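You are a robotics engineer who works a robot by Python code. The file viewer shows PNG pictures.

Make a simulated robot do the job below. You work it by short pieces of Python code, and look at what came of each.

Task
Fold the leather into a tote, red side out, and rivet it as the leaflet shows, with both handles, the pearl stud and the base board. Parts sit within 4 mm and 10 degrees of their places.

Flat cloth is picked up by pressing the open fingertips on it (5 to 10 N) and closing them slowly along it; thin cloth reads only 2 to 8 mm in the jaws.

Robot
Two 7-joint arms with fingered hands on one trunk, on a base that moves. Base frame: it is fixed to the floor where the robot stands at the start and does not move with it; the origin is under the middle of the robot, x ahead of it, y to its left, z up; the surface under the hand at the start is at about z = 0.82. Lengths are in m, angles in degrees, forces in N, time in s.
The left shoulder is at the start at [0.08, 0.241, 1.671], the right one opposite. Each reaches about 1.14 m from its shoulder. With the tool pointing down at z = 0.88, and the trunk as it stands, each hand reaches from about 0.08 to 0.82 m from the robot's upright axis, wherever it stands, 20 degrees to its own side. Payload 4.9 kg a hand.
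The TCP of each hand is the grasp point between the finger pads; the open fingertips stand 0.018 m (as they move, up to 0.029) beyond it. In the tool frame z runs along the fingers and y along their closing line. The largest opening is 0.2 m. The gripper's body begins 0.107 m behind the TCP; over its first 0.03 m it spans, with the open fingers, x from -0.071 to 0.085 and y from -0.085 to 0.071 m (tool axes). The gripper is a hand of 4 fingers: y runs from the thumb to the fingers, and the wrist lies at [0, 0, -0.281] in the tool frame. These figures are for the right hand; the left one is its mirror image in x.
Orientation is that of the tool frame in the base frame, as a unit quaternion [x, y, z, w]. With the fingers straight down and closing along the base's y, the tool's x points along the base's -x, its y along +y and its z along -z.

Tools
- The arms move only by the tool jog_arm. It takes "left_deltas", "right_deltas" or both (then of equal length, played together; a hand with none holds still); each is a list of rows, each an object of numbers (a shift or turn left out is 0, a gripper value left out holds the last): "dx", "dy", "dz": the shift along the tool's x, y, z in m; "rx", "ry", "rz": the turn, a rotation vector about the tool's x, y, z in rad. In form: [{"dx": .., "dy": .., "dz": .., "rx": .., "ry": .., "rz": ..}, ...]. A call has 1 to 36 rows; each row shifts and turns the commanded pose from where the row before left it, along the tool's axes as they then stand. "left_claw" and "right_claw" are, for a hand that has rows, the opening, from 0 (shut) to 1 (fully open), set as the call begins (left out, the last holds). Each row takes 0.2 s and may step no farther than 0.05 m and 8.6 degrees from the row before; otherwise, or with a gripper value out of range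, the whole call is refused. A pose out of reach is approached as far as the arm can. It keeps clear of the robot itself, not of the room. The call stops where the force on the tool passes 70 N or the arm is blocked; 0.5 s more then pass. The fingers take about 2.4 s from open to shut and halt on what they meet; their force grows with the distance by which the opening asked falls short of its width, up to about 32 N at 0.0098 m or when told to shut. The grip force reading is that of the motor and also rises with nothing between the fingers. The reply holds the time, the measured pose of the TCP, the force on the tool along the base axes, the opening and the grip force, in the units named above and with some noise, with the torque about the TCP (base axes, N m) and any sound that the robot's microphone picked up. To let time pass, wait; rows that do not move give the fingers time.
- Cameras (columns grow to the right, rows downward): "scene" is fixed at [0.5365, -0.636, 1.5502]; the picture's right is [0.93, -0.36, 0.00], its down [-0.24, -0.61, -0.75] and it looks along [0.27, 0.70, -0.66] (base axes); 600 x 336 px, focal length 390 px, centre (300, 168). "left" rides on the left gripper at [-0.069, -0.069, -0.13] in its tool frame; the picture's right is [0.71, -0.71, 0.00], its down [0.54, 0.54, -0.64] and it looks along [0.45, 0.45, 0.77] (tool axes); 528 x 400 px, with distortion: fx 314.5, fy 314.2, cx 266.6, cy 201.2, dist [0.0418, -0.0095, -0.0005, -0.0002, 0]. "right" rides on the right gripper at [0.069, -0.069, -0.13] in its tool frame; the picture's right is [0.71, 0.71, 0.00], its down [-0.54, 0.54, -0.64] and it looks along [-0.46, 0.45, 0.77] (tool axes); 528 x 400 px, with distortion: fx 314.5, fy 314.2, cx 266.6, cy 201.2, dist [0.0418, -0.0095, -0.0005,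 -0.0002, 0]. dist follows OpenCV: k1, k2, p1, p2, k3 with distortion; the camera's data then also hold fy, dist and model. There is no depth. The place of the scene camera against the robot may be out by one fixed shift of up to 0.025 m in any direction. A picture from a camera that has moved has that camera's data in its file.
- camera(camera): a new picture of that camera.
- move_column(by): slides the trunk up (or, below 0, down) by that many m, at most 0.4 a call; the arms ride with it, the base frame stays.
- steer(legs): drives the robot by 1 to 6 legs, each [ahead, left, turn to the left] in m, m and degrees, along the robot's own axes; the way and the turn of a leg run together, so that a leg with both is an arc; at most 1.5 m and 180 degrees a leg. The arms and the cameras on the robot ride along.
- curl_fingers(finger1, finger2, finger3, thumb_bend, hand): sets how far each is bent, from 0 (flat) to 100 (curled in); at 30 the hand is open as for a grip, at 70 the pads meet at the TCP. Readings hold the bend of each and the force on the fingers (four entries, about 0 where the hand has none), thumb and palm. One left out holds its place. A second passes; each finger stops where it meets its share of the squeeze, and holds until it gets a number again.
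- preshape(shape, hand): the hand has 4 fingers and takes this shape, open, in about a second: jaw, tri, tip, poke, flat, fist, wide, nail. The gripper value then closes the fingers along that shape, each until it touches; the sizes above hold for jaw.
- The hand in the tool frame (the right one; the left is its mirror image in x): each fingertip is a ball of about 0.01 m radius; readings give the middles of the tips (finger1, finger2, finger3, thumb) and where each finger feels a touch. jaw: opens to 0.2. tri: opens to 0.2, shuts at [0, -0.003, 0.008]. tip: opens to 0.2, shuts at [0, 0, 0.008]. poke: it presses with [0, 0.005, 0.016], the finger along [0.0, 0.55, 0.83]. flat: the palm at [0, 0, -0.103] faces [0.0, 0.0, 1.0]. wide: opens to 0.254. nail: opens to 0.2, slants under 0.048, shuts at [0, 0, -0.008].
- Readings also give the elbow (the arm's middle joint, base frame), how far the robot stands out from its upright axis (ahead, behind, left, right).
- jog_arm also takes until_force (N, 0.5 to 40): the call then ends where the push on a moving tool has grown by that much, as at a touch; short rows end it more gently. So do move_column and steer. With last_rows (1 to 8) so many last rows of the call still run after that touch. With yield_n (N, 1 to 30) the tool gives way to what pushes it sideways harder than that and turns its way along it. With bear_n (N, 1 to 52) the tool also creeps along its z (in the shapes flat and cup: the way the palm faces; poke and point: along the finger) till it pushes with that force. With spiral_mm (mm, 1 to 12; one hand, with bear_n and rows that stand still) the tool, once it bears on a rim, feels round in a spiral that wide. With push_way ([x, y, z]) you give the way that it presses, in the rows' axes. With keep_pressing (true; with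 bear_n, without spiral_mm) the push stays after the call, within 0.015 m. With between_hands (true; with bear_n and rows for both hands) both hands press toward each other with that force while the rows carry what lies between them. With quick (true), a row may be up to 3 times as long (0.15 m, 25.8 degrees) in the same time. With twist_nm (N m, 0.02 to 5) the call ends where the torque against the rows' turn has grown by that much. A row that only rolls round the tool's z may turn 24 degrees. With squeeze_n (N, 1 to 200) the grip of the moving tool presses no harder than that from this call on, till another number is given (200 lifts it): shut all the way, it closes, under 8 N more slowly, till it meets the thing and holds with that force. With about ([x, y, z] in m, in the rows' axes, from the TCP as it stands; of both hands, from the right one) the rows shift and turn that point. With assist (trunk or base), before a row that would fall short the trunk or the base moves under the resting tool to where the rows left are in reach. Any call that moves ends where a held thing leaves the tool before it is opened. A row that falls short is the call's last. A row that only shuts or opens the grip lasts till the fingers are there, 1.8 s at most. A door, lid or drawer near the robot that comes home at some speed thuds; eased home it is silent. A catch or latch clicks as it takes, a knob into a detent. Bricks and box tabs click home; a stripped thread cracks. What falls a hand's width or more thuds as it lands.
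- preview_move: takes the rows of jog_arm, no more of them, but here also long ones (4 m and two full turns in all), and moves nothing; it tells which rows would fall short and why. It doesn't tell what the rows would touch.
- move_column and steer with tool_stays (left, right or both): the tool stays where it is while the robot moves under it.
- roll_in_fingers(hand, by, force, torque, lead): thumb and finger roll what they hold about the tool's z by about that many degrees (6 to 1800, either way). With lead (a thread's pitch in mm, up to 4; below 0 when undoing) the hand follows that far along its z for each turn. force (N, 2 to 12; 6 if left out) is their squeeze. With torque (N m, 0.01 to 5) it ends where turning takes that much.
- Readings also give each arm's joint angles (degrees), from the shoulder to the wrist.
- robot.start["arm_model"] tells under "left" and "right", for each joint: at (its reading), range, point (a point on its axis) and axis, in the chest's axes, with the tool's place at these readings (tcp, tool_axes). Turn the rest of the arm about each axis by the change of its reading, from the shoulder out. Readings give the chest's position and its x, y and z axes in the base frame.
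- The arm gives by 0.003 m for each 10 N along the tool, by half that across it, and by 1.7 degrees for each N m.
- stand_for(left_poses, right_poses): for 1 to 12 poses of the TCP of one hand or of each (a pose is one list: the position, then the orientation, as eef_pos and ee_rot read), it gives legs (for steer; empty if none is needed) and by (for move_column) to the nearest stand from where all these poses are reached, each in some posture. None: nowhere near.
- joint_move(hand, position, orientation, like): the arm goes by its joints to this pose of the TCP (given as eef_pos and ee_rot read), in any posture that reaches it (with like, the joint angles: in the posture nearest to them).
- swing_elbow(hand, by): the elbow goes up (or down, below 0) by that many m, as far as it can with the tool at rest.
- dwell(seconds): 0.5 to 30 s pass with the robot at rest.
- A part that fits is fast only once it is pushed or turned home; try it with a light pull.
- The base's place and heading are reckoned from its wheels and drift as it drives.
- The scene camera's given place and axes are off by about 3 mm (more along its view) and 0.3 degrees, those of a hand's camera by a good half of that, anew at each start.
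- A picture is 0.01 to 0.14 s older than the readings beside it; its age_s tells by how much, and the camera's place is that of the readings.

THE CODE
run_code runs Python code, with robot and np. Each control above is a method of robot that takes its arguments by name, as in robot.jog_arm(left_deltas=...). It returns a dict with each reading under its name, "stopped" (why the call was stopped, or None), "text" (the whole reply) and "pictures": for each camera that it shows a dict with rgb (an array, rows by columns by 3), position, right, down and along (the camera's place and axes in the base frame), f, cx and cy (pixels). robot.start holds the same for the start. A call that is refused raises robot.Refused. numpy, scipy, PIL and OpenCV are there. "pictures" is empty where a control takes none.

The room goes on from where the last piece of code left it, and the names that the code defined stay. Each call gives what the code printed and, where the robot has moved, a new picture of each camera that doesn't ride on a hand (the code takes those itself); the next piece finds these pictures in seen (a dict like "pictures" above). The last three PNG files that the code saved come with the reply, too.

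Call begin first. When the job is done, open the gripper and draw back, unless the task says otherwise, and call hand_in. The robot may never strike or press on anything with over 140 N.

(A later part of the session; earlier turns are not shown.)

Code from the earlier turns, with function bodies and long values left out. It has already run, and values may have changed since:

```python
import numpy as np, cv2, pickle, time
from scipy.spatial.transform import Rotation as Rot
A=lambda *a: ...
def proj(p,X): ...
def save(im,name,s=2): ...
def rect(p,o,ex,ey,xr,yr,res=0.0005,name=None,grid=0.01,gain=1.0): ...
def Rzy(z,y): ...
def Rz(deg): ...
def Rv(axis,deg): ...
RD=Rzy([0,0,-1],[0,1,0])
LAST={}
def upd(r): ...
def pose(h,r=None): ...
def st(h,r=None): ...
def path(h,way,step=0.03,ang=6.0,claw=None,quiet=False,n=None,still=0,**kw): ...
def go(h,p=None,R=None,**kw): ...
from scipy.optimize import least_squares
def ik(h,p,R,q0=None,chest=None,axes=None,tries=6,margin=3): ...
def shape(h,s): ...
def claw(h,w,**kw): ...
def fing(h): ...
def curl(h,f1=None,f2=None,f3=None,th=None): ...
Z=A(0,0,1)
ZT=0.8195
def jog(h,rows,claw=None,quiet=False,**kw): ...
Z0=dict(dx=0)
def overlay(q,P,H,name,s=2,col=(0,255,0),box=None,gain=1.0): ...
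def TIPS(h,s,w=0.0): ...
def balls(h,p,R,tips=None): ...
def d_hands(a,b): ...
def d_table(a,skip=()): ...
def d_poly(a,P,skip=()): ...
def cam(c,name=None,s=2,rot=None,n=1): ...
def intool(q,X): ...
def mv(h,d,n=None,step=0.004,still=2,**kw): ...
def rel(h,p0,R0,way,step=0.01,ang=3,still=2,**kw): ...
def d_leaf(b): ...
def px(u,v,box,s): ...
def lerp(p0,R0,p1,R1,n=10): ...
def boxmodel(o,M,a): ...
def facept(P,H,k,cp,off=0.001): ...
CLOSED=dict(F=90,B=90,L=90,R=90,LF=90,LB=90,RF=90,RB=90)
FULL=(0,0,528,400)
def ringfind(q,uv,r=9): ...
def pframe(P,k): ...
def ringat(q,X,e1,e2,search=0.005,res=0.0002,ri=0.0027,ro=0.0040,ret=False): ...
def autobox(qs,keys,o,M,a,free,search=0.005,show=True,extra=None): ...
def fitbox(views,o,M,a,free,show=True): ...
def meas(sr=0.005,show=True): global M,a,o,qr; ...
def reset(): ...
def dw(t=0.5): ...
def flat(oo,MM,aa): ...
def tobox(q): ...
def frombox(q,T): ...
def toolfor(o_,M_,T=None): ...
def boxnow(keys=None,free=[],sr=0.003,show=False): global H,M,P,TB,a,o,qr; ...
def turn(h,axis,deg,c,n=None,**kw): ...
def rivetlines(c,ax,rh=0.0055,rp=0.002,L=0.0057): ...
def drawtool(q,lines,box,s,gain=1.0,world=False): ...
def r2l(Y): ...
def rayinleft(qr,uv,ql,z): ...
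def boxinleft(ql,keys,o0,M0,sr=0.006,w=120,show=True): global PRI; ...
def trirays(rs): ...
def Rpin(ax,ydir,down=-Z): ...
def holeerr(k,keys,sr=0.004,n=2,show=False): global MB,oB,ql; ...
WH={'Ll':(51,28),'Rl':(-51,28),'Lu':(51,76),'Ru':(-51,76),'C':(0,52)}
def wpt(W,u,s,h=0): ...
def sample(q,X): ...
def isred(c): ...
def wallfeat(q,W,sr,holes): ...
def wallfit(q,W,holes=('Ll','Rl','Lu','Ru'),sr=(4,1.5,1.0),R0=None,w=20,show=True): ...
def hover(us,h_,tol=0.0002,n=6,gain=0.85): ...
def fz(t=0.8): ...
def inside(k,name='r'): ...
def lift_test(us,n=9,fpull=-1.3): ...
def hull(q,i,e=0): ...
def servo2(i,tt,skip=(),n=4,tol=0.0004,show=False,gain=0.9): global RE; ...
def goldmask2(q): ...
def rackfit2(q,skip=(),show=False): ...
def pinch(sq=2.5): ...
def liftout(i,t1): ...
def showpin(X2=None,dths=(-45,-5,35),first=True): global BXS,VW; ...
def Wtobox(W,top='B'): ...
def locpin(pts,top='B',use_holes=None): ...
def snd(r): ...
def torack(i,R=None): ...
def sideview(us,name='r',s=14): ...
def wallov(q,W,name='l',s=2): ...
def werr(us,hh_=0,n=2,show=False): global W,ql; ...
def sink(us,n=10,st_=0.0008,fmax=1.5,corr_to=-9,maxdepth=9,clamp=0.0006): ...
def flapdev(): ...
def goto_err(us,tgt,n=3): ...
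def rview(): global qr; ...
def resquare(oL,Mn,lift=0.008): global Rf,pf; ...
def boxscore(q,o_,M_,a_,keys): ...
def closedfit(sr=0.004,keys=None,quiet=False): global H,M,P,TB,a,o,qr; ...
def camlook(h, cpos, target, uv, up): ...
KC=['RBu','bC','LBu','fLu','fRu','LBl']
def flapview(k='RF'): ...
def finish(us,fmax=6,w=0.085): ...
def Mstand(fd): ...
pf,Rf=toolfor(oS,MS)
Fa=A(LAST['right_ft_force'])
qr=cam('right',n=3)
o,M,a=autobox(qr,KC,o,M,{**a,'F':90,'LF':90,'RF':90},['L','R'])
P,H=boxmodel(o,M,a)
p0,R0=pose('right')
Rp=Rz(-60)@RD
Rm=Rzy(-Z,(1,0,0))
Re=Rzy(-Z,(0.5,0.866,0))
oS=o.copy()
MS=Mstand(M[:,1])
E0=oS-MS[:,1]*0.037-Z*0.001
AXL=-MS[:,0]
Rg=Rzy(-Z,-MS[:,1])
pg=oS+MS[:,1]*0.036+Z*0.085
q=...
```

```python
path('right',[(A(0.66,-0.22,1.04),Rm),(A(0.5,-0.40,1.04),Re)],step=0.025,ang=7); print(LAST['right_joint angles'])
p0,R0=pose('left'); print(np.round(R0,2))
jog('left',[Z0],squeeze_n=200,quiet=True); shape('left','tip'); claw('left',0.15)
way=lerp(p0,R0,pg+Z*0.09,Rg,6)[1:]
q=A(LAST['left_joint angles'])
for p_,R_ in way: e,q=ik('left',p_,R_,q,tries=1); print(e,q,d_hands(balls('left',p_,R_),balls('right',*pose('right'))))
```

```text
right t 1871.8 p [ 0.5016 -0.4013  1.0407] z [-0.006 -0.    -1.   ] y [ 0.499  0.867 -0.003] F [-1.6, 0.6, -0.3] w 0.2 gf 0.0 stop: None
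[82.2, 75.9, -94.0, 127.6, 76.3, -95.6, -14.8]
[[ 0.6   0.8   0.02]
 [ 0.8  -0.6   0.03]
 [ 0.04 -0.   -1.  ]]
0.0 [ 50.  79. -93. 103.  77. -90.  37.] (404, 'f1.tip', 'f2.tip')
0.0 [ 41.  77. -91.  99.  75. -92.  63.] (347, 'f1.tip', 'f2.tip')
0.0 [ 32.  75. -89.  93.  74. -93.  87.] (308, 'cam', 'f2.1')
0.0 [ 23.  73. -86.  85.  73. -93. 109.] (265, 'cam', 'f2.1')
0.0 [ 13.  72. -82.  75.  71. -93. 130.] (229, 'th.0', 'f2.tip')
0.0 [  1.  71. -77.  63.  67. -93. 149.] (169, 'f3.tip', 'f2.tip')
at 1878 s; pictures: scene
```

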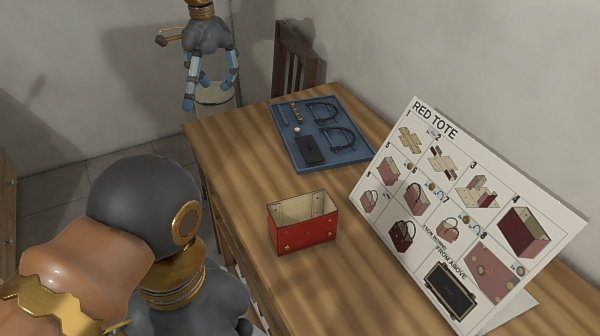

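```python
path('left',way+[(pg+Z*0.04,Rg)],step=0.025,ang=6,still=3); fing('left')
ql=cam('left',n=3); P,H=boxmodel(o,M,a); overlay(ql,P,H,'l',2); save(ql['rgb'],'l2',2)
```

```text
left t 1883.7 p [ 0.7517 -0.1236  0.9515] z [ 0.002  0.002 -1.   ] y [0.002 1.    0.002] F [-0.3, -0.6, 0.2] w 0.0296 gf 0.1 stop: None
left tip w 0.0296 gf 0.1 bend [0.0, 64.0, 0.0, 64.0] tips [[-0.144, -0.0003, -0.0111], [0.0, 0.0245, 0.0084], [0.1427, -0.0001, -0.011], [-0.0001, -0.0249, 0.0076]] ff [0.0, 0.0, 0.0, 0.1, 0.1, 0.0]
at 1884 s; pictures: scene, l.png, l2.png
```

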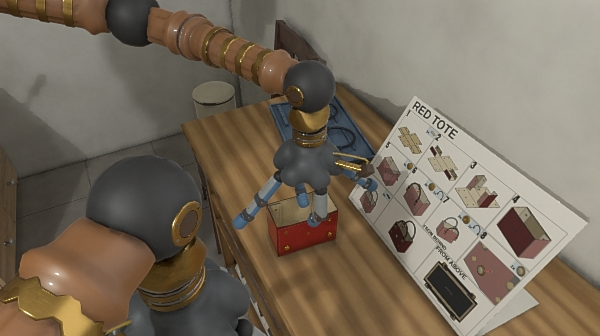

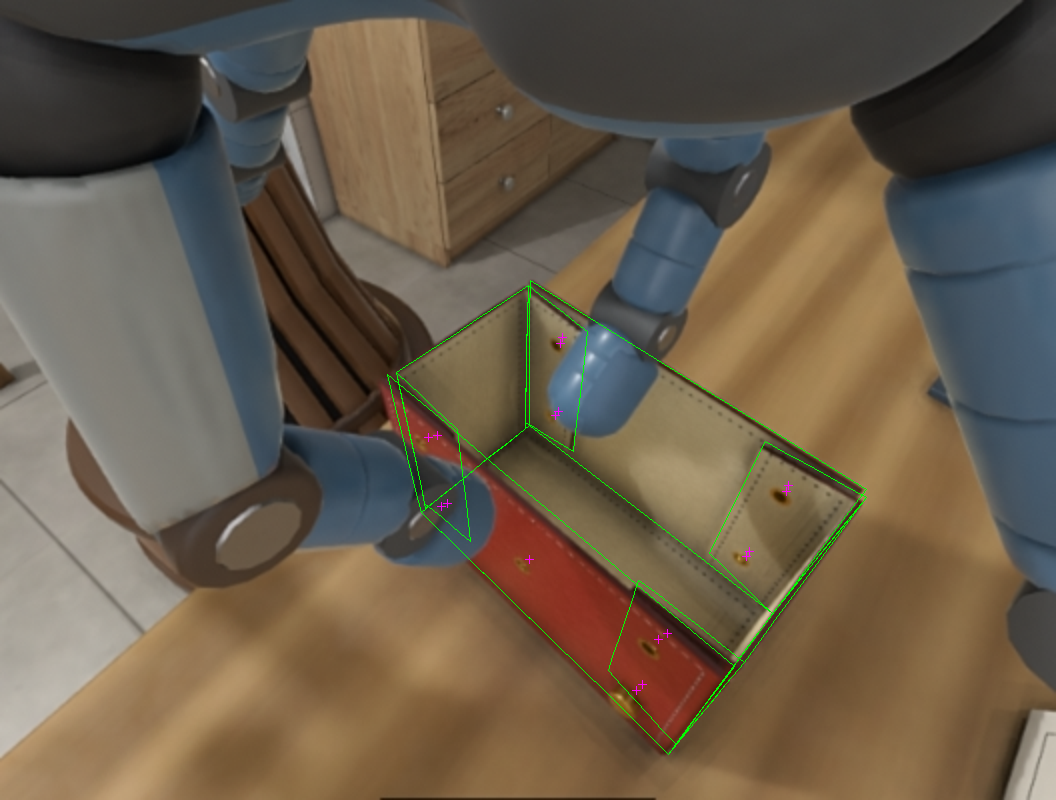

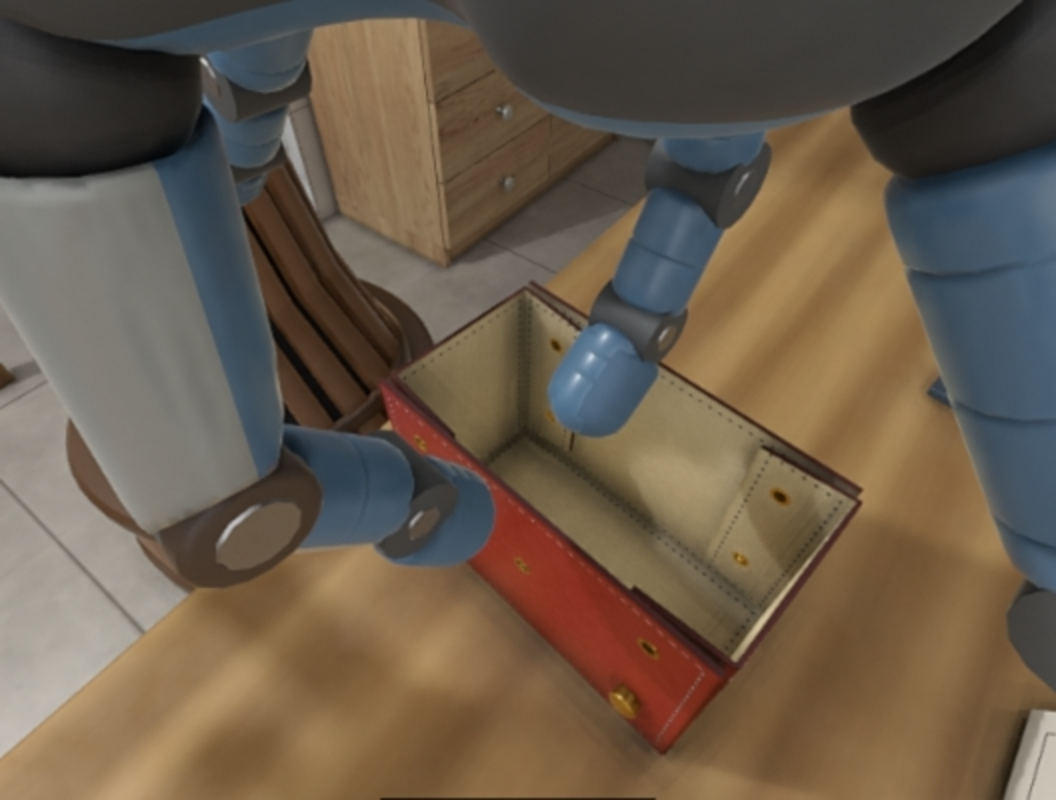

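```python
KL=['bLu','bRu','bC','LFu','RFu','LFl']
o,M,a=autobox(ql,KL,o,M,{**a,'B':90},[],search=0.005)
oS=o.copy(); oS[2]=ZT+0.001; MS=Mstand(M[:,1]); E0=oS-MS[:,1]*0.037-Z*0.001; AXL=-MS[:,0]
Rg=Rzy(-Z,-MS[:,1]); pg=oS+MS[:,1]*0.0365+Z*0.084
go('left',pg,Rg,step=0.006,still=3)
ql=cam('left',n=2); KL2=['bLu','bRu','LFu','RFu','LFl']; o,M,a=autobox(ql,KL2,o,M,a,[],search=0.004); P,H=boxmodel(o,M,a); print('wall in tool',intool(ql,o+M[:,1]*0.036+M[:,2]*0.077)*1000); overlay(ql,P,H,'l',2)
```

```text
scores [0.0, 0.0, 0.0, 0.17, 0.2, 0.11]
o [ 0.7516 -0.088   0.8197] u [ 1.    -0.004  0.01 ] z [-0.01   0.028  1.   ] {} res [0. 0. 0.]
left t 1886.6 p [ 0.7508 -0.1232  0.9027] z [ 0.002 -0.    -1.   ] y [0.002 1.    0.   ] F [-0.1, 0.1, 0.5] w 0.0296 gf 0.1 stop: None
scores [0.0, 0.0, 0.2, 0.16, 0.15]
o [ 0.7501 -0.0887  0.8203] u [ 1.    -0.02   0.003] z [-0.002  0.024  1.   ] {} res [0. 0. 0.]
wall in tool [2.1205 0.46   4.365 ]
at 1887 s; pictures: scene, l.png
```

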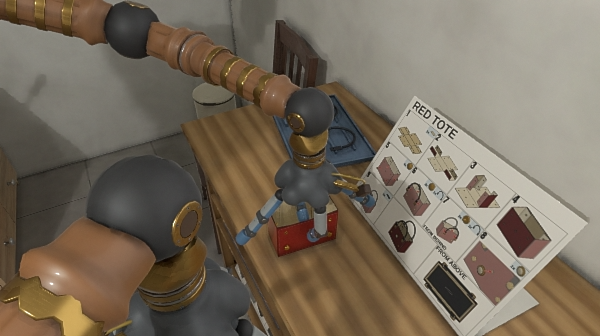

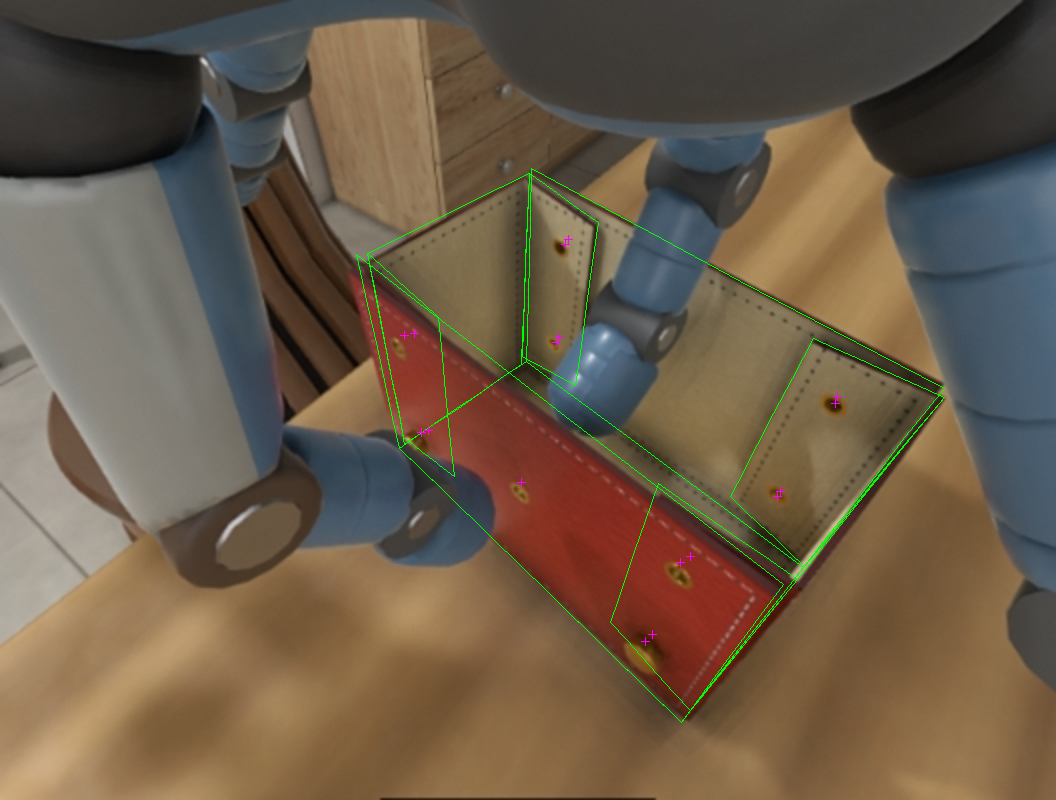

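```python
mv('left',A(0,-0.0012,0),n=1,quiet=True)
pinch(2.5); ql=cam('left',n=2)
E0=A(0.751,-0.0515,ZT); AXL=A(-1,0,0)
p0g,R0g=pose('left')
turn('left',AXL,25,E0,n=14); st('left'); fing('left')
ql2=cam('left','l',2)
```

```text
left tip w 0.0004 gf 2.7 bend [14.0, 70.0, 13.0, 70.0] tips [[-0.1334, -0.0004, -0.0043], [-0.0001, 0.0091, 0.0072], [0.1338, -0.0003, -0.0046], [-0.0004, -0.0101, 0.0072]] ff [0.1, 2.0, 0.0, 0.0, 1.7, 0.0]
left t 1893.9 p [ 0.7529 -0.0809  0.9248] z [ 0.001 -0.424 -0.906] y [ 0.004  0.906 -0.424] F [0.1, 0.1, 1.1] w 0.0009 gf 2.1 stop: None
left tip w 0.0009 gf 2.1 bend [14.0, 70.0, 13.0, 69.0] tips [[-0.1334, -0.0004, -0.0043], [-0.0001, 0.0091, 0.0072], [0.1338, -0.0003, -0.0046], [0.0004, -0.0088, 0.007]] ff [0.0, 1.8, 0.1, 0.1, 2.5, 0.1]
at 1894 s; pictures: scene, l.png
```

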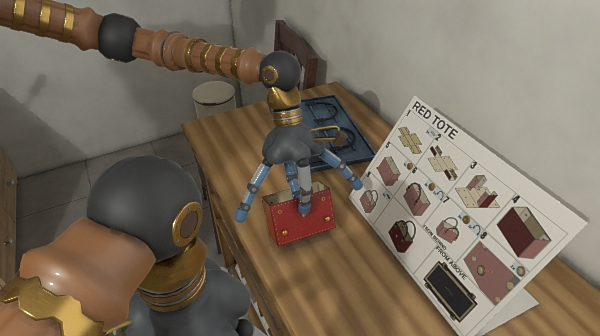

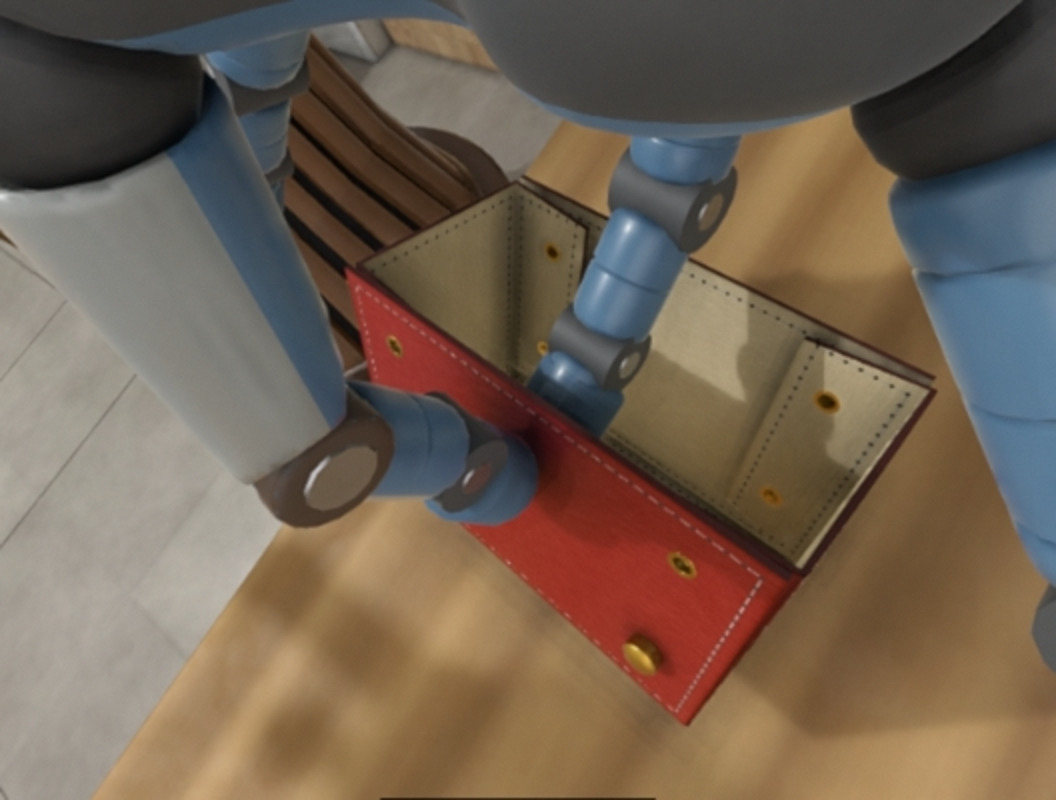

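```python
turn('left',AXL,40,E0+A(0,0,0.0003),n=20); st('left'); fing('left')
qa=cam('left',n=2)
jog('left',[Z0]*4,claw=0.075,quiet=True); dw(0.8); fing('left'); print(d_table(balls('left',*pose('left'))))
ql=cam('left','l',2); save(qa['rgb'],'l2',1)
```

```text
left t 1898.4 p [ 0.7508 -0.0103  0.9194] z [-0.001 -0.907 -0.421] y [ 0.002  0.421 -0.907] F [0.0, 0.5, -0.3] w 0.0012 gf 2.4 stop: None
left tip w 0.0012 gf 2.4 bend [14.0, 70.0, 13.0, 69.0] tips [[-0.1334, -0.0004, -0.0043], [-0.0007, 0.0088, 0.0079], [0.1338, -0.0003, -0.0046], [0.0004, -0.0088, 0.007]] ff [0.1, 2.1, 0.0, 0.1, 2.4, 0.1]
left tip w 0.0143 gf 0.1 bend [0.0, 67.0, 0.0, 67.0] tips [[-0.1458, -0.0003, -0.0141], [0.0006, 0.0178, 0.0082], [0.1463, -0.0003, -0.0126], [-0.0006, -0.0175, 0.0083]] ff [0.1, 0.2, 0.0, 0.0, 0.1, 0.1]
(54, 'f2.0')
at 1901 s; pictures: scene, l.png, l2.png
```

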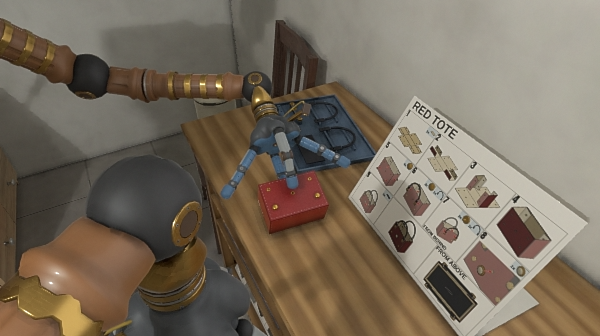

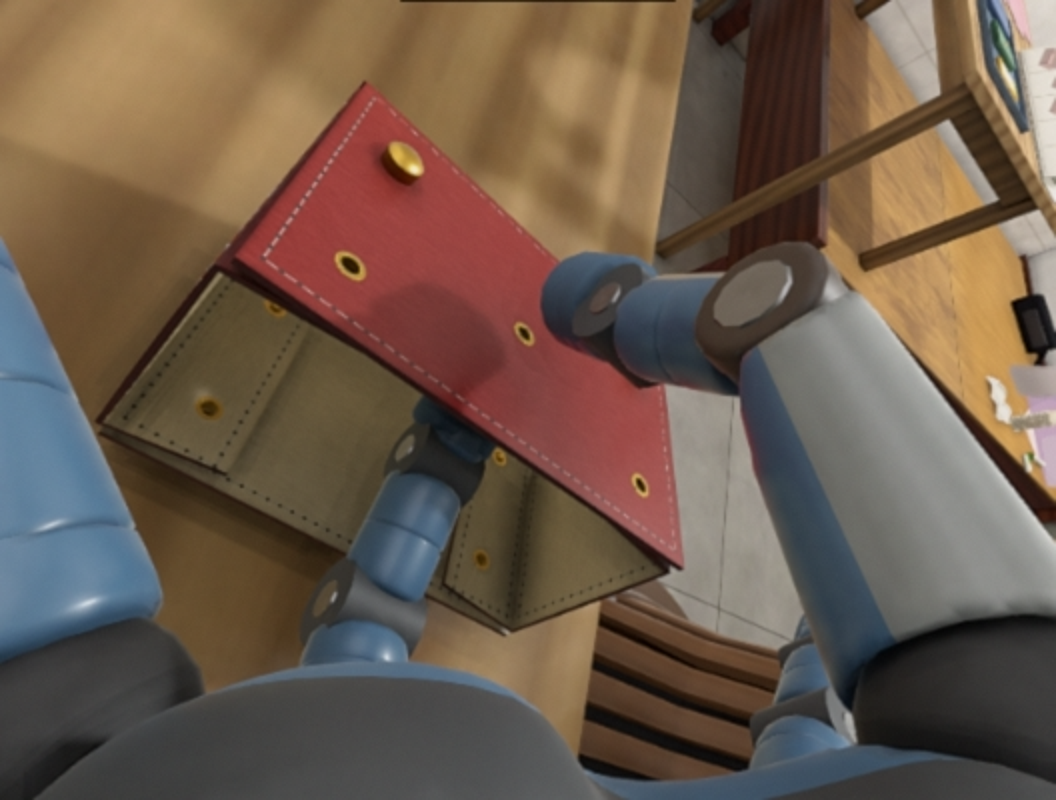

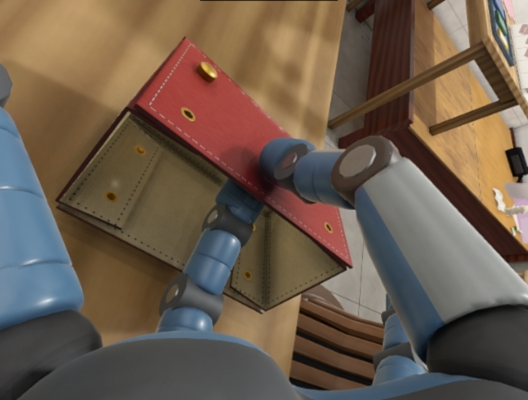

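```python
p0,R0=pose('left')
rel('left',p0,R0,[(p0+A(0,0.013,-0.005),R0),(p0+A(0,0.026,-0.012),R0),(p0+A(0,0.038,-0.0205),R0)],step=0.003); fing('left')
qa=cam('left','l2',1)
mv('left',A(0,0.05,0),step=0.005); fing('left')
ql=cam('left','l',2)
```

```text
left t 1904.8 p [0.7535 0.0293 0.8981] z [-0.001 -0.906 -0.424] y [ 0.002  0.424 -0.906] F [-0.3, -0.9, 0.3] w 0.0143 gf 0.1 stop: None
left tip w 0.0143 gf 0.1 bend [0.0, 67.0, 0.0, 67.0] tips [[-0.1458, -0.0003, -0.0141], [0.0006, 0.0178, 0.0082], [0.1463, -0.0003, -0.0126], [-0.0006, -0.0175, 0.0083]] ff [0.1, 0.0, 0.1, 0.0, 0.0, 0.0]
left t 1907.3 p [0.7526 0.0793 0.8987] z [-0.    -0.907 -0.421] y [ 0.004  0.421 -0.907] F [-1.0, 1.0, -0.6] w 0.0143 gf 0.1 stop: None
left tip w 0.0143 gf 0.1 bend [0.0, 67.0, 0.0, 67.0] tips [[-0.1458, -0.0003, -0.0141], [0.0006, 0.0178, 0.0082], [0.1463, -0.0003, -0.0126], [-0.0006, -0.0175, 0.0083]] ff [0.1, 0.0, 0.0, 0.1, 0.0, 0.1]
at 1907 s; pictures: scene, l2.png, l.png
```

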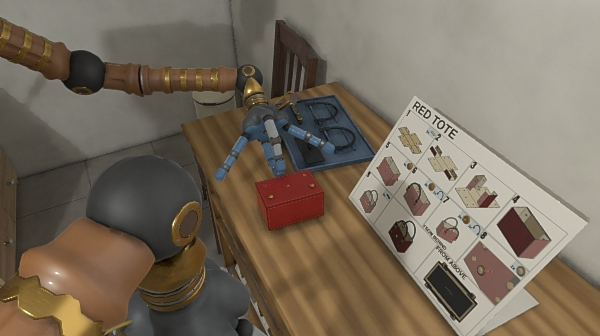

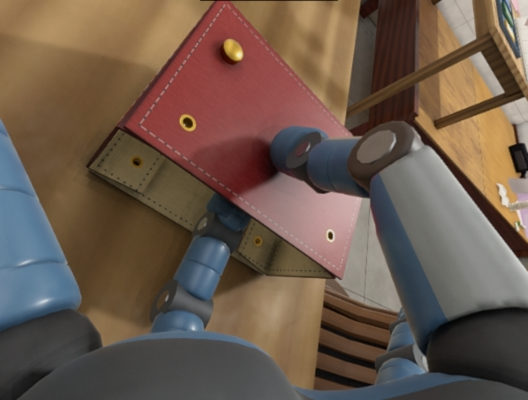

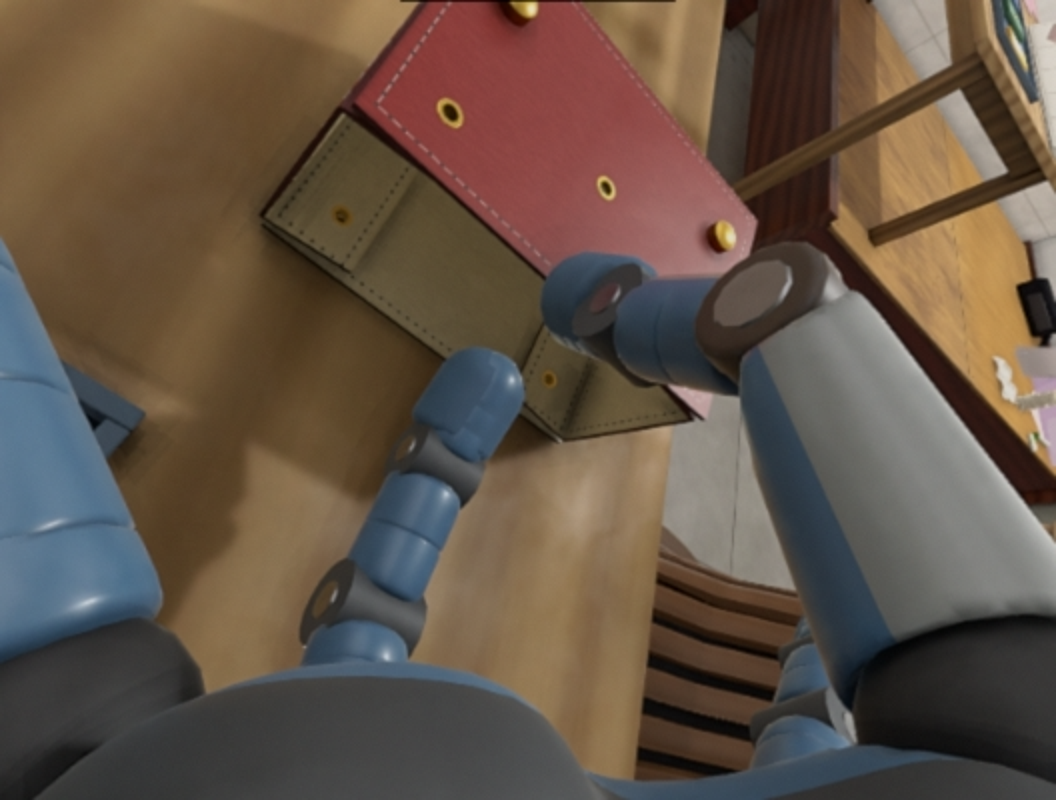

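```python
WR0=Rv(A(-1,0,0),4.3); W=(A(0.751,-0.046,ZT+0.081),WR0.copy()); HOL=('Lu','Ru','C')
mv('left',A(0,0.0,0.06),step=0.01,quiet=True); jog('left',[Z0],squeeze_n=200,quiet=True); shape('left','wide'); fing('left')
ql=cam('left',n=2); W=wallfit(ql,W,HOL,sr=(6,3,1.0),R0=WR0,w=10); wallov(ql,W); print(W)
def boxP(W,top='B'):
    o_,M_=Wtobox(W,top); return boxmodel(o_,M_,CLOSED)[0]
def lookpose(h,X,n,dist,az,uv):
    return camlook(h,X+n*dist,X,uv,A(np.cos(np.radians(az)),np.sin(np.radians(az)),0))
q0=A(LAST['left_joint angles']); PB=boxP(W)
for k in ['Lu','Ru']:
    for az in range(0,360,45):
        p_,R_=lookpose('left',wpt(W,*WH[k]),W[1][:,2],0.11,az,(264,330)); b=balls('left',p_,R_); e,q=ik('left',p_,R_,q0,tries=1)
        print(k,az,np.round(R_[:,2],2),e,q,d_table(b),d_poly(b,PB),d_leaf(b))
```

```text
left wide w 0.2082 gf 0.0 bend [11.0, 14.0, 11.0, 35.0] tips [[-0.1382, 0.0001, -0.0091], [0.0, 0.1335, -0.006], [0.1376, 0.0001, -0.0086], [0.0, -0.1275, -0.004]] ff [0.0, 0.1, 0.0, 0.1, 0.1, 0.0]
wall [-59.5 134.7  89.1] n [-0.003  0.075  0.997] segs 30 holes [] med 0.04 p90 0.1
(array([ 0.7513, -0.0422,  0.9086]), array([[ 1.    ,  0.0039, -0.003 ],
       [-0.0037,  0.9972,  0.0749],
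       [ 0.0033, -0.0749,  0.9972]]))
Lu 0 [ 0.3  -0.08 -0.95] 0.0 [ 13.  29. -44.  89.  15. -92. 169.] (-1, 'f2.tip') (0, 'th.2', 'base') 86
Lu 45 [ 0.22  0.13 -0.97] 0.0 [-63.  64.  91.  74. -70. -68. 169.] (8, 'f2.tip') (11, 'f2.0', 'B') 53
Lu 90 [ 0.01  0.22 -0.97] 84.5 [-45.  98. 144.  81. -84. -23. 169.] (17, 'f2.tip') (-2, 'f1.2', 'B') 26
Lu 135 [-0.2   0.14 -0.97] 23.5 [-14.  71. -79.  11.  73. -81. -65.] (13, 'f3.tip') (-11, 'f1.2', 'B') -51
Lu 180 [-0.29 -0.06 -0.95] 31.1 [ -7.  70. -72.  11.  76. -81. -29.] (3, 'f3.tip') (5, 'f1.2', 'base') -41
Lu 225 [-0.21 -0.27 -0.94] 5.0 [ -1.  69. -66.  11.  81. -82.   8.] (-3, 'f3.tip') (13, 'th.tip', 'RB') -53
Lu 270 [-0.01 -0.37 -0.93] 0.0 [ 27.  57. -75.  62.  73. -75.  74.] (-5, 'f2.tip') (-12, 'th.2', 'RB') 4
Lu 315 [ 0.21 -0.29 -0.94] 0.0 [ 35.  46. -76.  84.  50. -76. 131.] (-7, 'f2.tip') (-8, 'th.2', 'base') 41
Ru 0 [ 0.3  -0.08 -0.95] 0.0 [ 22.  17. -51. 105.   9. -98. 169.] (30, 'f2.tip') (0, 'th.2', 'base') 175
Ru 45 [ 0.22  0.13 -0.97] 0.0 [101. -52. -93.  93. -57. -80. 169.] (22, 'f3.tip') (-9, 'th.2', 'B') 141
Ru 90 [ 0.01  0.22 -0.97] 106.6 [104. -63. -77.  99. -48. -68. 169.] (21, 'f2.tip') (-7, 'th.2', 'B') 114
Ru 135 [-0.2   0.14 -0.97] 0.0 [  3.  67. -86.  49.  73. -92. -43.] (13, 'f3.tip') (15, 'f3.0', 'B') 37
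Ru 180 [-0.29 -0.06 -0.95] 0.0 [  8.  66. -82.  44.  80. -90. -11.] (2, 'f3.tip') (7, 'f1.2', 'B') 48
Ru 225 [-0.21 -0.27 -0.94] 0.0 [ 24.  58. -78.  62.  77. -86.  34.] (-4, 'f3.tip') (-1, 'f1.2', 'base') 35
Ru 270 [-0.01 -0.37 -0.93] 0.0 [ 40.  46. -77.  86.  62. -83.  83.] (-5, 'f2.tip') (-11, 'f1.2', 'B') 92
Ru 315 [ 0.21 -0.29 -0.94] 0.0 [ 47.  33. -79. 103.  39. -86. 132.] (-7, 'f2.tip') (12, 'f1.tip', 'LB') 129
at 1910 s; pictures: scene, l.png
```

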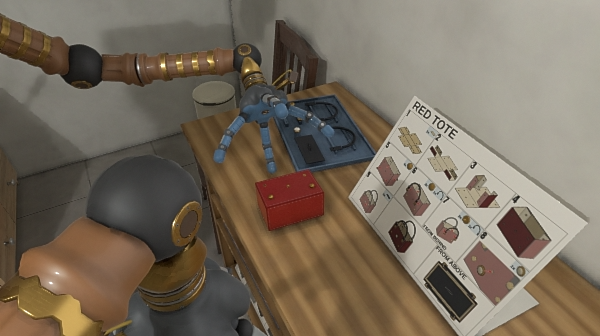

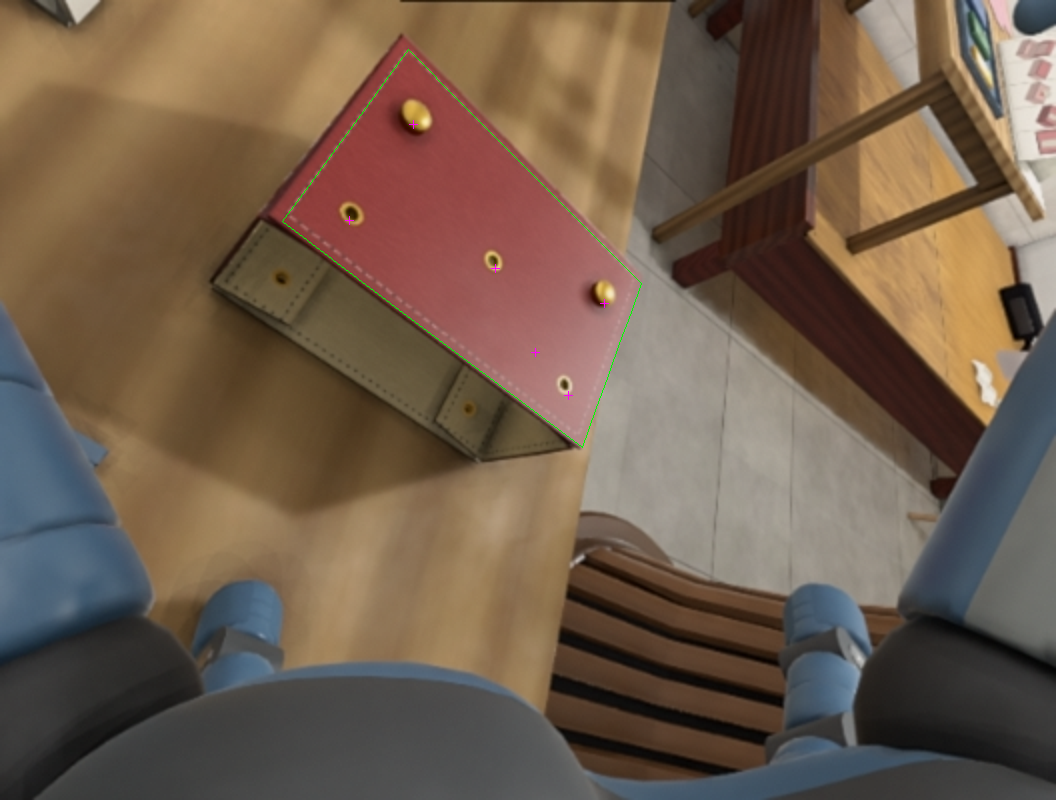

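```python
def wallpnp(q,pts,W,R0=None,w=20,s=2):
    R0=W[1] if R0 is None else R0
    def mk(y): return W[0]+y[:3],Rot.from_rotvec(y[3:]).as_matrix()@W[1]
    f=lambda y: np.r_[np.concatenate([proj(q,wpt(mk(y),*(WH[k] if isinstance(k,str) else k)))-px(*uv,FULL,s) for k,uv in pts.items()]),Rot.from_matrix(mk(y)[1]@R0.T).as_rotvec()*w]
    r=least_squares(f,np.zeros(6),x_scale=[.001]*3+[.01]*3); print('res',np.round(r.fun[:-3],1)); return mk(r.x)
W=wallpnp(ql,{'Lu':(350,214),'Ru':(565,385),'C':(493,260),(66,4):(408,49),(66,91):(284,217)},W,WR0)
W=wallfit(ql,W,HOL,sr=(1.5,1.0),R0=WR0,w=10); print(W)
p0,R0=pose('left'); shape('left','tip')
Rl1=Rzy(-Z,(1,0,0))
path('left',[(p0+A(-0.03,0.04,0.06),lerp(p0,R0,p0,Rg,2)[1][1]),(A(0.66,0.2,1.04),Rg),(A(0.58,0.28,1.04),Rl1)],step=0.025,ang=7); print(LAST['left_joint angles'])
r=upd(robot.steer(legs=[[0.21,0.08,0]])); print(r['text'][:1500])
```

```text
res [-0.2  0.5  0.  -0.1  0.1  0.3 -0.1 -0.1  0.3 -0.5]
wall [-66.4 133.7  83.3] n [-0.002  0.069  0.998] segs 35 holes ['Lu', 'C'] med 0.05 p90 0.12
(array([ 0.7511, -0.0491,  0.9028]), array([[ 1.    ,  0.0042, -0.0022],
       [-0.004 ,  0.9976,  0.0691],
       [ 0.0025, -0.0691,  0.9976]]))
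left t 1916.7 p [0.5812 0.2815 1.0378] z [ 0.004 -0.007 -1.   ] y [1.    0.    0.004] F [0.2, -0.8, -0.2] w 0.1981 gf 0.1 stop: None
[62.6, 75.5, -92.2, 119.8, 76.0, -94.7, 56.8]
t: 1919.3
left_eef_pos: [0.7939, 0.3544, 1.0386]
left_ee_rot: [0.708, 0.706, 0.0, 0.004]
left_ft_force: [0.3, 0.0, 0.4]
left_ft_torque: [0.0, -0.03, 0.02]
left_gripper_width: 0.1981
left_gripper_force: 0.2
left_shape: tip
left_bend: [0.0, 30.0, 0.0, 29.0]
left_finger forces: [0.0, 0.0, 0.1, 0.1, 0.0, 0.0]
left_fingertips: [[-0.146, 0.0001, -0.0138], [0.0004, 0.1104, 0.0087], [0.1447, 0.0002, -0.0132], [-0.0003, -0.1087, 0.0086]]
left_joint angles: [62.6, 75.5, -92.2, 119.8, 76.1, -94.8, 56.9]
left_elbow: [0.5333, 0.6839, 1.2922]
right_eef_pos: [0.7128, -0.3265, 1.0419]
right_ee_rot: [0.262, 0.965, -0.001, -0.002]
right_ft_force: [-0.5, 0.8, 0.2]
right_ft_torque: [0.03, 0.0, -0.03]
right_gripper_width: 0.2
right_gripper_force: 0.1
right_shape: jaw
right_bend: [30.0, 30.0, 30.0, 30.0]
right_finger forces: [0.0, 0.1, 0.0, 0.0, 0.1, 0.0]
right_fingertips: [[0.1102, -0.0002, 0.0083], [-0.0004, 0.11, 0.0084], [-0.1104, 0.0009, 0.0081], [-0.001, -0.1102, 0.0088]]
right_joint angles: [82.2, 75.9, -94.0, 127.6, 76.4, -95.6, -14.8]
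right_elbow: [0.3884, -0.5911, 1.2962]
trunk travel left (down, up): [-0.424, 0.416]
robot x, y, heading: [0.2164, 0.079, -0.1]
stands out: [0.702, 0.3, 0.69, 0.753]
chest position: [0.217, 0.0776, 1.4049]
chest axes: [[1.0, -0.0048, -0.0038], [0.0048, 1.0, 0.0003], [0.0038, -0.0003, 1.0]]
at 1919 s; pictures: scene
```

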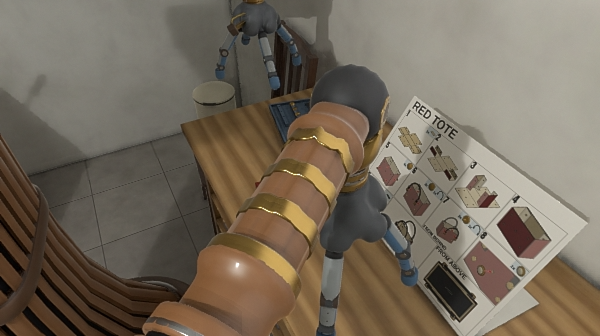

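```python
shape('right','wide'); q0=A(LAST['right_joint angles']); PB=boxP(W)
for k in ['Lu','Ru']:
    for az in range(0,360,30):
        p_,R_=lookpose('right',wpt(W,*WH[k]),W[1][:,2],0.135,az,(264,330)); b=balls('right',p_,R_); e,q=ik('right',p_,R_,q0,tries=1)
        if e<1: print(k,az,np.round(R_[:,2],2),q,d_table(b),d_poly(b,PB),d_leaf(b),d_hands(b,balls('left',*pose('left')))[0])
```

```text
Lu 0 [ 0.3  -0.08 -0.95] [  23.   86. -125.  120.   50.  -72. -116.] (19, 'f3.tip') (16, 'f2.1', 'base') 100 116
Lu 30 [ 0.26  0.07 -0.96] [  60.   24.  -95.  122.   18. -104.  149.] (25, 'f3.tip') (34, 'f3.1', 'B') 73 130
Lu 60 [ 0.16  0.18 -0.97] [ 58.  38. -94. 118.  40. -95. 127.] (31, 'f3.tip') (13, 'f3.1', 'base') 49 135
Lu 90 [ 0.01  0.23 -0.97] [ 51.  43. -87. 108.  53. -94.  95.] (36, 'f3.tip') (12, 'th.tip', 'B') 34 134
Lu 120 [-0.14  0.19 -0.97] [ 42.  58. -92.  96.  71. -87.  69.] (35, 'f2.tip') (9, 'th.tip', 'B') -25 135
Lu 150 [-0.25  0.09 -0.96] [ 31.  62. -90.  84.  77. -91.  39.] (28, 'f2.tip') (9, 'th.tip', 'B') -49 131
Lu 180 [-0.29 -0.06 -0.95] [ 21.  65. -92.  76.  79. -95.  11.] (22, 'f2.tip') (16, 'th.tip', 'base') -30 116
Lu 210 [-0.26 -0.2  -0.94] [ 14.  68. -95.  73.  77. -97. -13.] (18, 'f2.tip') (18, 'th.tip', 'base') -46 81
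Lu 240 [-0.16 -0.32 -0.94] [ 10.  69. -99.  78.  74. -98. -34.] (16, 'f2.tip') (7, 'f1.tip', 'B') -37 44
Lu 270 [-0.01 -0.36 -0.93] [  11.   70. -103.   88.   67.  -98.  -53.] (15, 'f3.tip') (7, 'f1.tip', 'B') 11 -1
Lu 300 [ 0.14 -0.33 -0.93] [  14.   72. -109.  100.   60.  -96.  -74.] (13, 'f3.tip') (8, 'f1.tip', 'base') 50 31
Lu 330 [ 0.25 -0.22 -0.94] [  20.   75. -115.  112.   54.  -89.  -95.] (14, 'f3.tip') (21, 'f1.tip', 'base') 66 74
Ru 0 [ 0.3  -0.08 -0.95] [  23.   81. -127.  131.   43.  -82. -105.] (42, 'f3.tip') (17, 'f1.tip', 'base') 189 147
Ru 30 [ 0.26  0.07 -0.96] [  85.   23. -124.  134.   12. -106.  153.] (40, 'f2.tip') (7, 'f1.tip', 'B') 161 158
Ru 60 [ 0.16  0.18 -0.97] [  75.   34. -112.  131.   32.  -99.  129.] (41, 'f2.tip') (7, 'f1.tip', 'B') 137 157
Ru 90 [ 0.01  0.23 -0.97] [  66.   37. -100.  123.   47.  -99.   99.] (39, 'f2.tip') (13, 'f1.tip', 'B') 122 158
Ru 120 [-0.14  0.19 -0.97] [ 53.  46. -94. 112.  60. -97.  73.] (34, 'f2.tip') (16, 'f2.1', 'base') 63 144
Ru 150 [-0.25  0.09 -0.96] [ 40.  57. -95. 102.  72. -95.  49.] (28, 'f2.tip') (36, 'f2.1', 'B') 40 133
Ru 180 [-0.29 -0.06 -0.95] [ 29.  61. -96.  95.  75. -97.  24.] (22, 'f2.tip') (15, 'f3.1', 'base') 58 96
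Ru 210 [-0.26 -0.2  -0.94] [ 21.  65. -99.  93.  76. -98.   1.] (18, 'f2.tip') (18, 'th.tip', 'base') 42 59
Ru 240 [-0.16 -0.32 -0.94] [  15.   67. -102.   95.   73. -100.  -20.] (16, 'f2.tip') (9, 'th.tip', 'B') 51 16
Ru 270 [-0.01 -0.36 -0.93] [  13.   68. -107.  103.   67. -101.  -40.] (15, 'f3.tip') (9, 'th.tip', 'B') 100 26
Ru 300 [ 0.14 -0.33 -0.93] [  14.   70. -112.  113.   59.  -99.  -61.] (13, 'f3.tip') (9, 'th.tip', 'B') 138 68
Ru 330 [ 0.25 -0.22 -0.94] [  17.   75. -120.  123.   52.  -93.  -81.] (14, 'f3.tip') (21, 'f1.tip', 'base') 154 136
at 1920 s; pictures: scene
```

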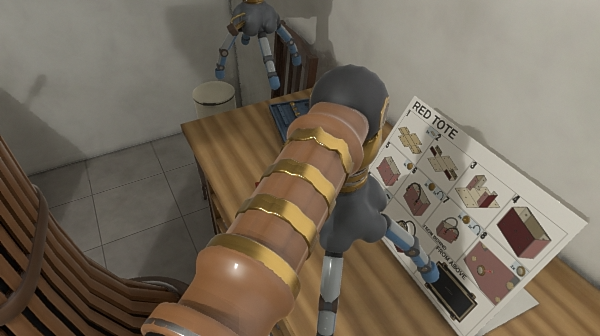

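```python
def through(k,az,dist=0.135,n=8):
    global W,qr
    p_,R_=lookpose('right',wpt(W,*WH[k]),W[1][:,2],dist,az,(264,330))
    p0,R0=pose('right'); up=A(0,0,0.10)
    path('right',[(A(p0[0],p0[1],max(p0[2],p_[2]+0.10)),R0),(p_+up,R_)],step=0.025,ang=7,still=2,quiet=True)
    qr=cam('right',n=2); W=wallfit(qr,W,HOL,sr=(5,2,1.0),R0=WR0,w=30)
    p_,R_=lookpose('right',wpt(W,*WH[k]),W[1][:,2],dist,az,(264,330)); go('right',p_,R_,step=0.015,still=3,until_force=6)
    qr=cam('right',n=n); W=wallfit(qr,W,HOL,sr=(3,1.0),R0=WR0,w=30); X=wpt(W,*WH[k]); v=W[1].T@(qr['position']-X); print('view slope u,s',v[:2]/v[2],v[2])
    return rect(qr,X,W[1][:,0],W[1][:,1],(-0.008,0.008),(-0.008,0.008),0.00004,gain=1.6)
im1=through('Ru',150); save(im1,'h',1); wallov(qr,W,'r')
```

```text
wall [-65.  135.4  82.2] n [0.008 0.076 0.997] segs 48 holes ['Lu', 'Ru', 'C'] med 0.08 p90 0.17
right t 1929.3 p [0.7534 0.0009 0.8794] z [-0.257  0.088 -0.962] y [ 0.936  0.269 -0.226] F [-0.5, -0.1, -0.4] w 0.253 gf 0.0 stop: None
wall [-63.9 135.   81.8] n [0.001 0.074 0.997] segs 48 holes ['Lu', 'Ru', 'C'] med 0.06 p90 0.16
view slope u,s [ 0.0353 -0.0105] 0.13036882562928964
at 1929 s; pictures: scene, h.png, r.png
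```

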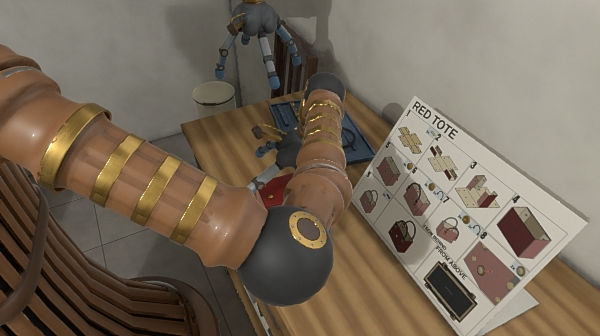

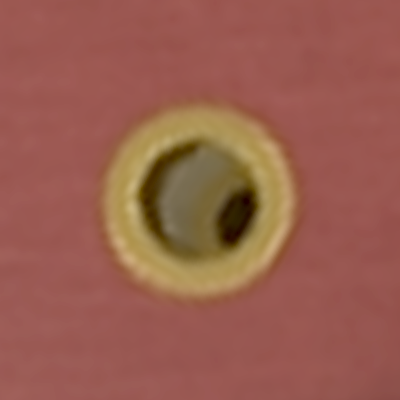

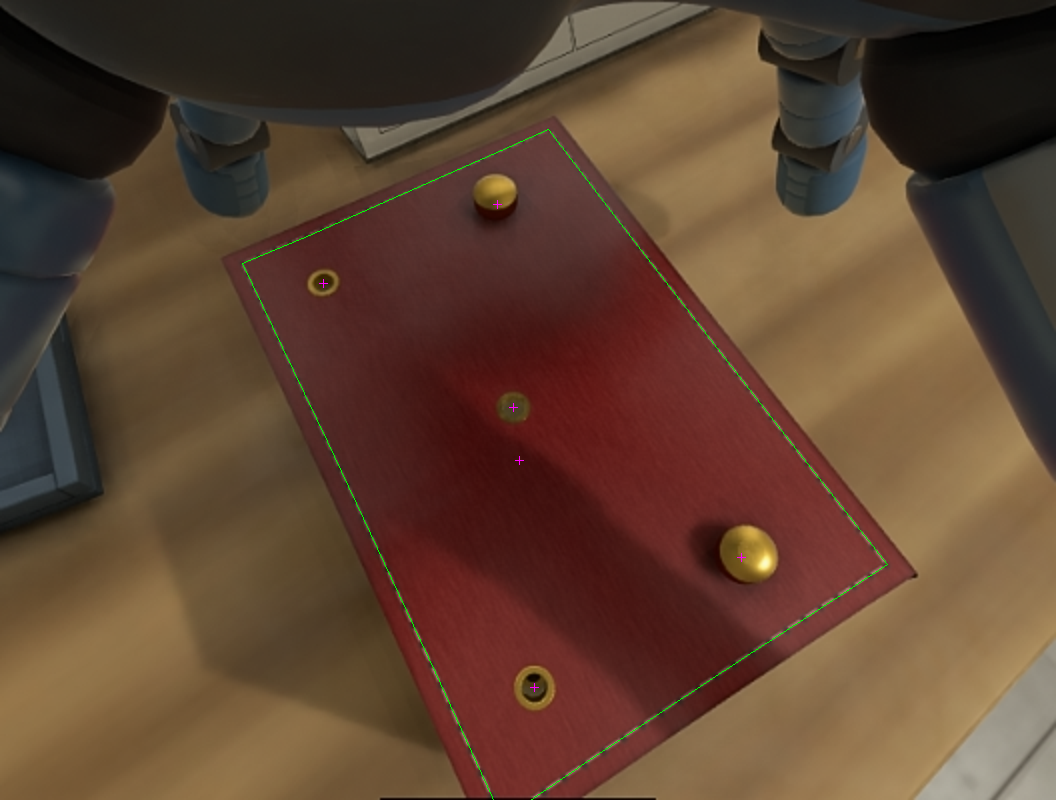

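```python
im2=through('Lu',30); save(np.hstack([im1,im2]),'h',1); wallov(qr,W,'r'); print(LAST['right_joint angles'])
```

```text
wall [-65.7 135.2  81.8] n [-0.003  0.072  0.997] segs 48 holes ['Lu', 'Ru', 'C'] med 0.03 p90 0.12
right t 1939.2 p [ 0.7592 -0.0034  0.8765] z [ 0.258  0.072 -0.963] y [-0.223 -0.966 -0.132] F [-1.0, -0.2, 0.5] w 0.253 gf 0.0 stop: None
wall [-65.  136.5  81.9] n [-0.003  0.067  0.998] segs 48 holes ['Lu', 'Ru', 'C'] med 0.05 p90 0.08
view slope u,s [ 0.    -0.007] 0.12724875557554327
[57.5, 36.2, -101.0, 122.4, 26.7, -98.2, 161.7]
at 1939 s; pictures: scene, h.png, r.png
```

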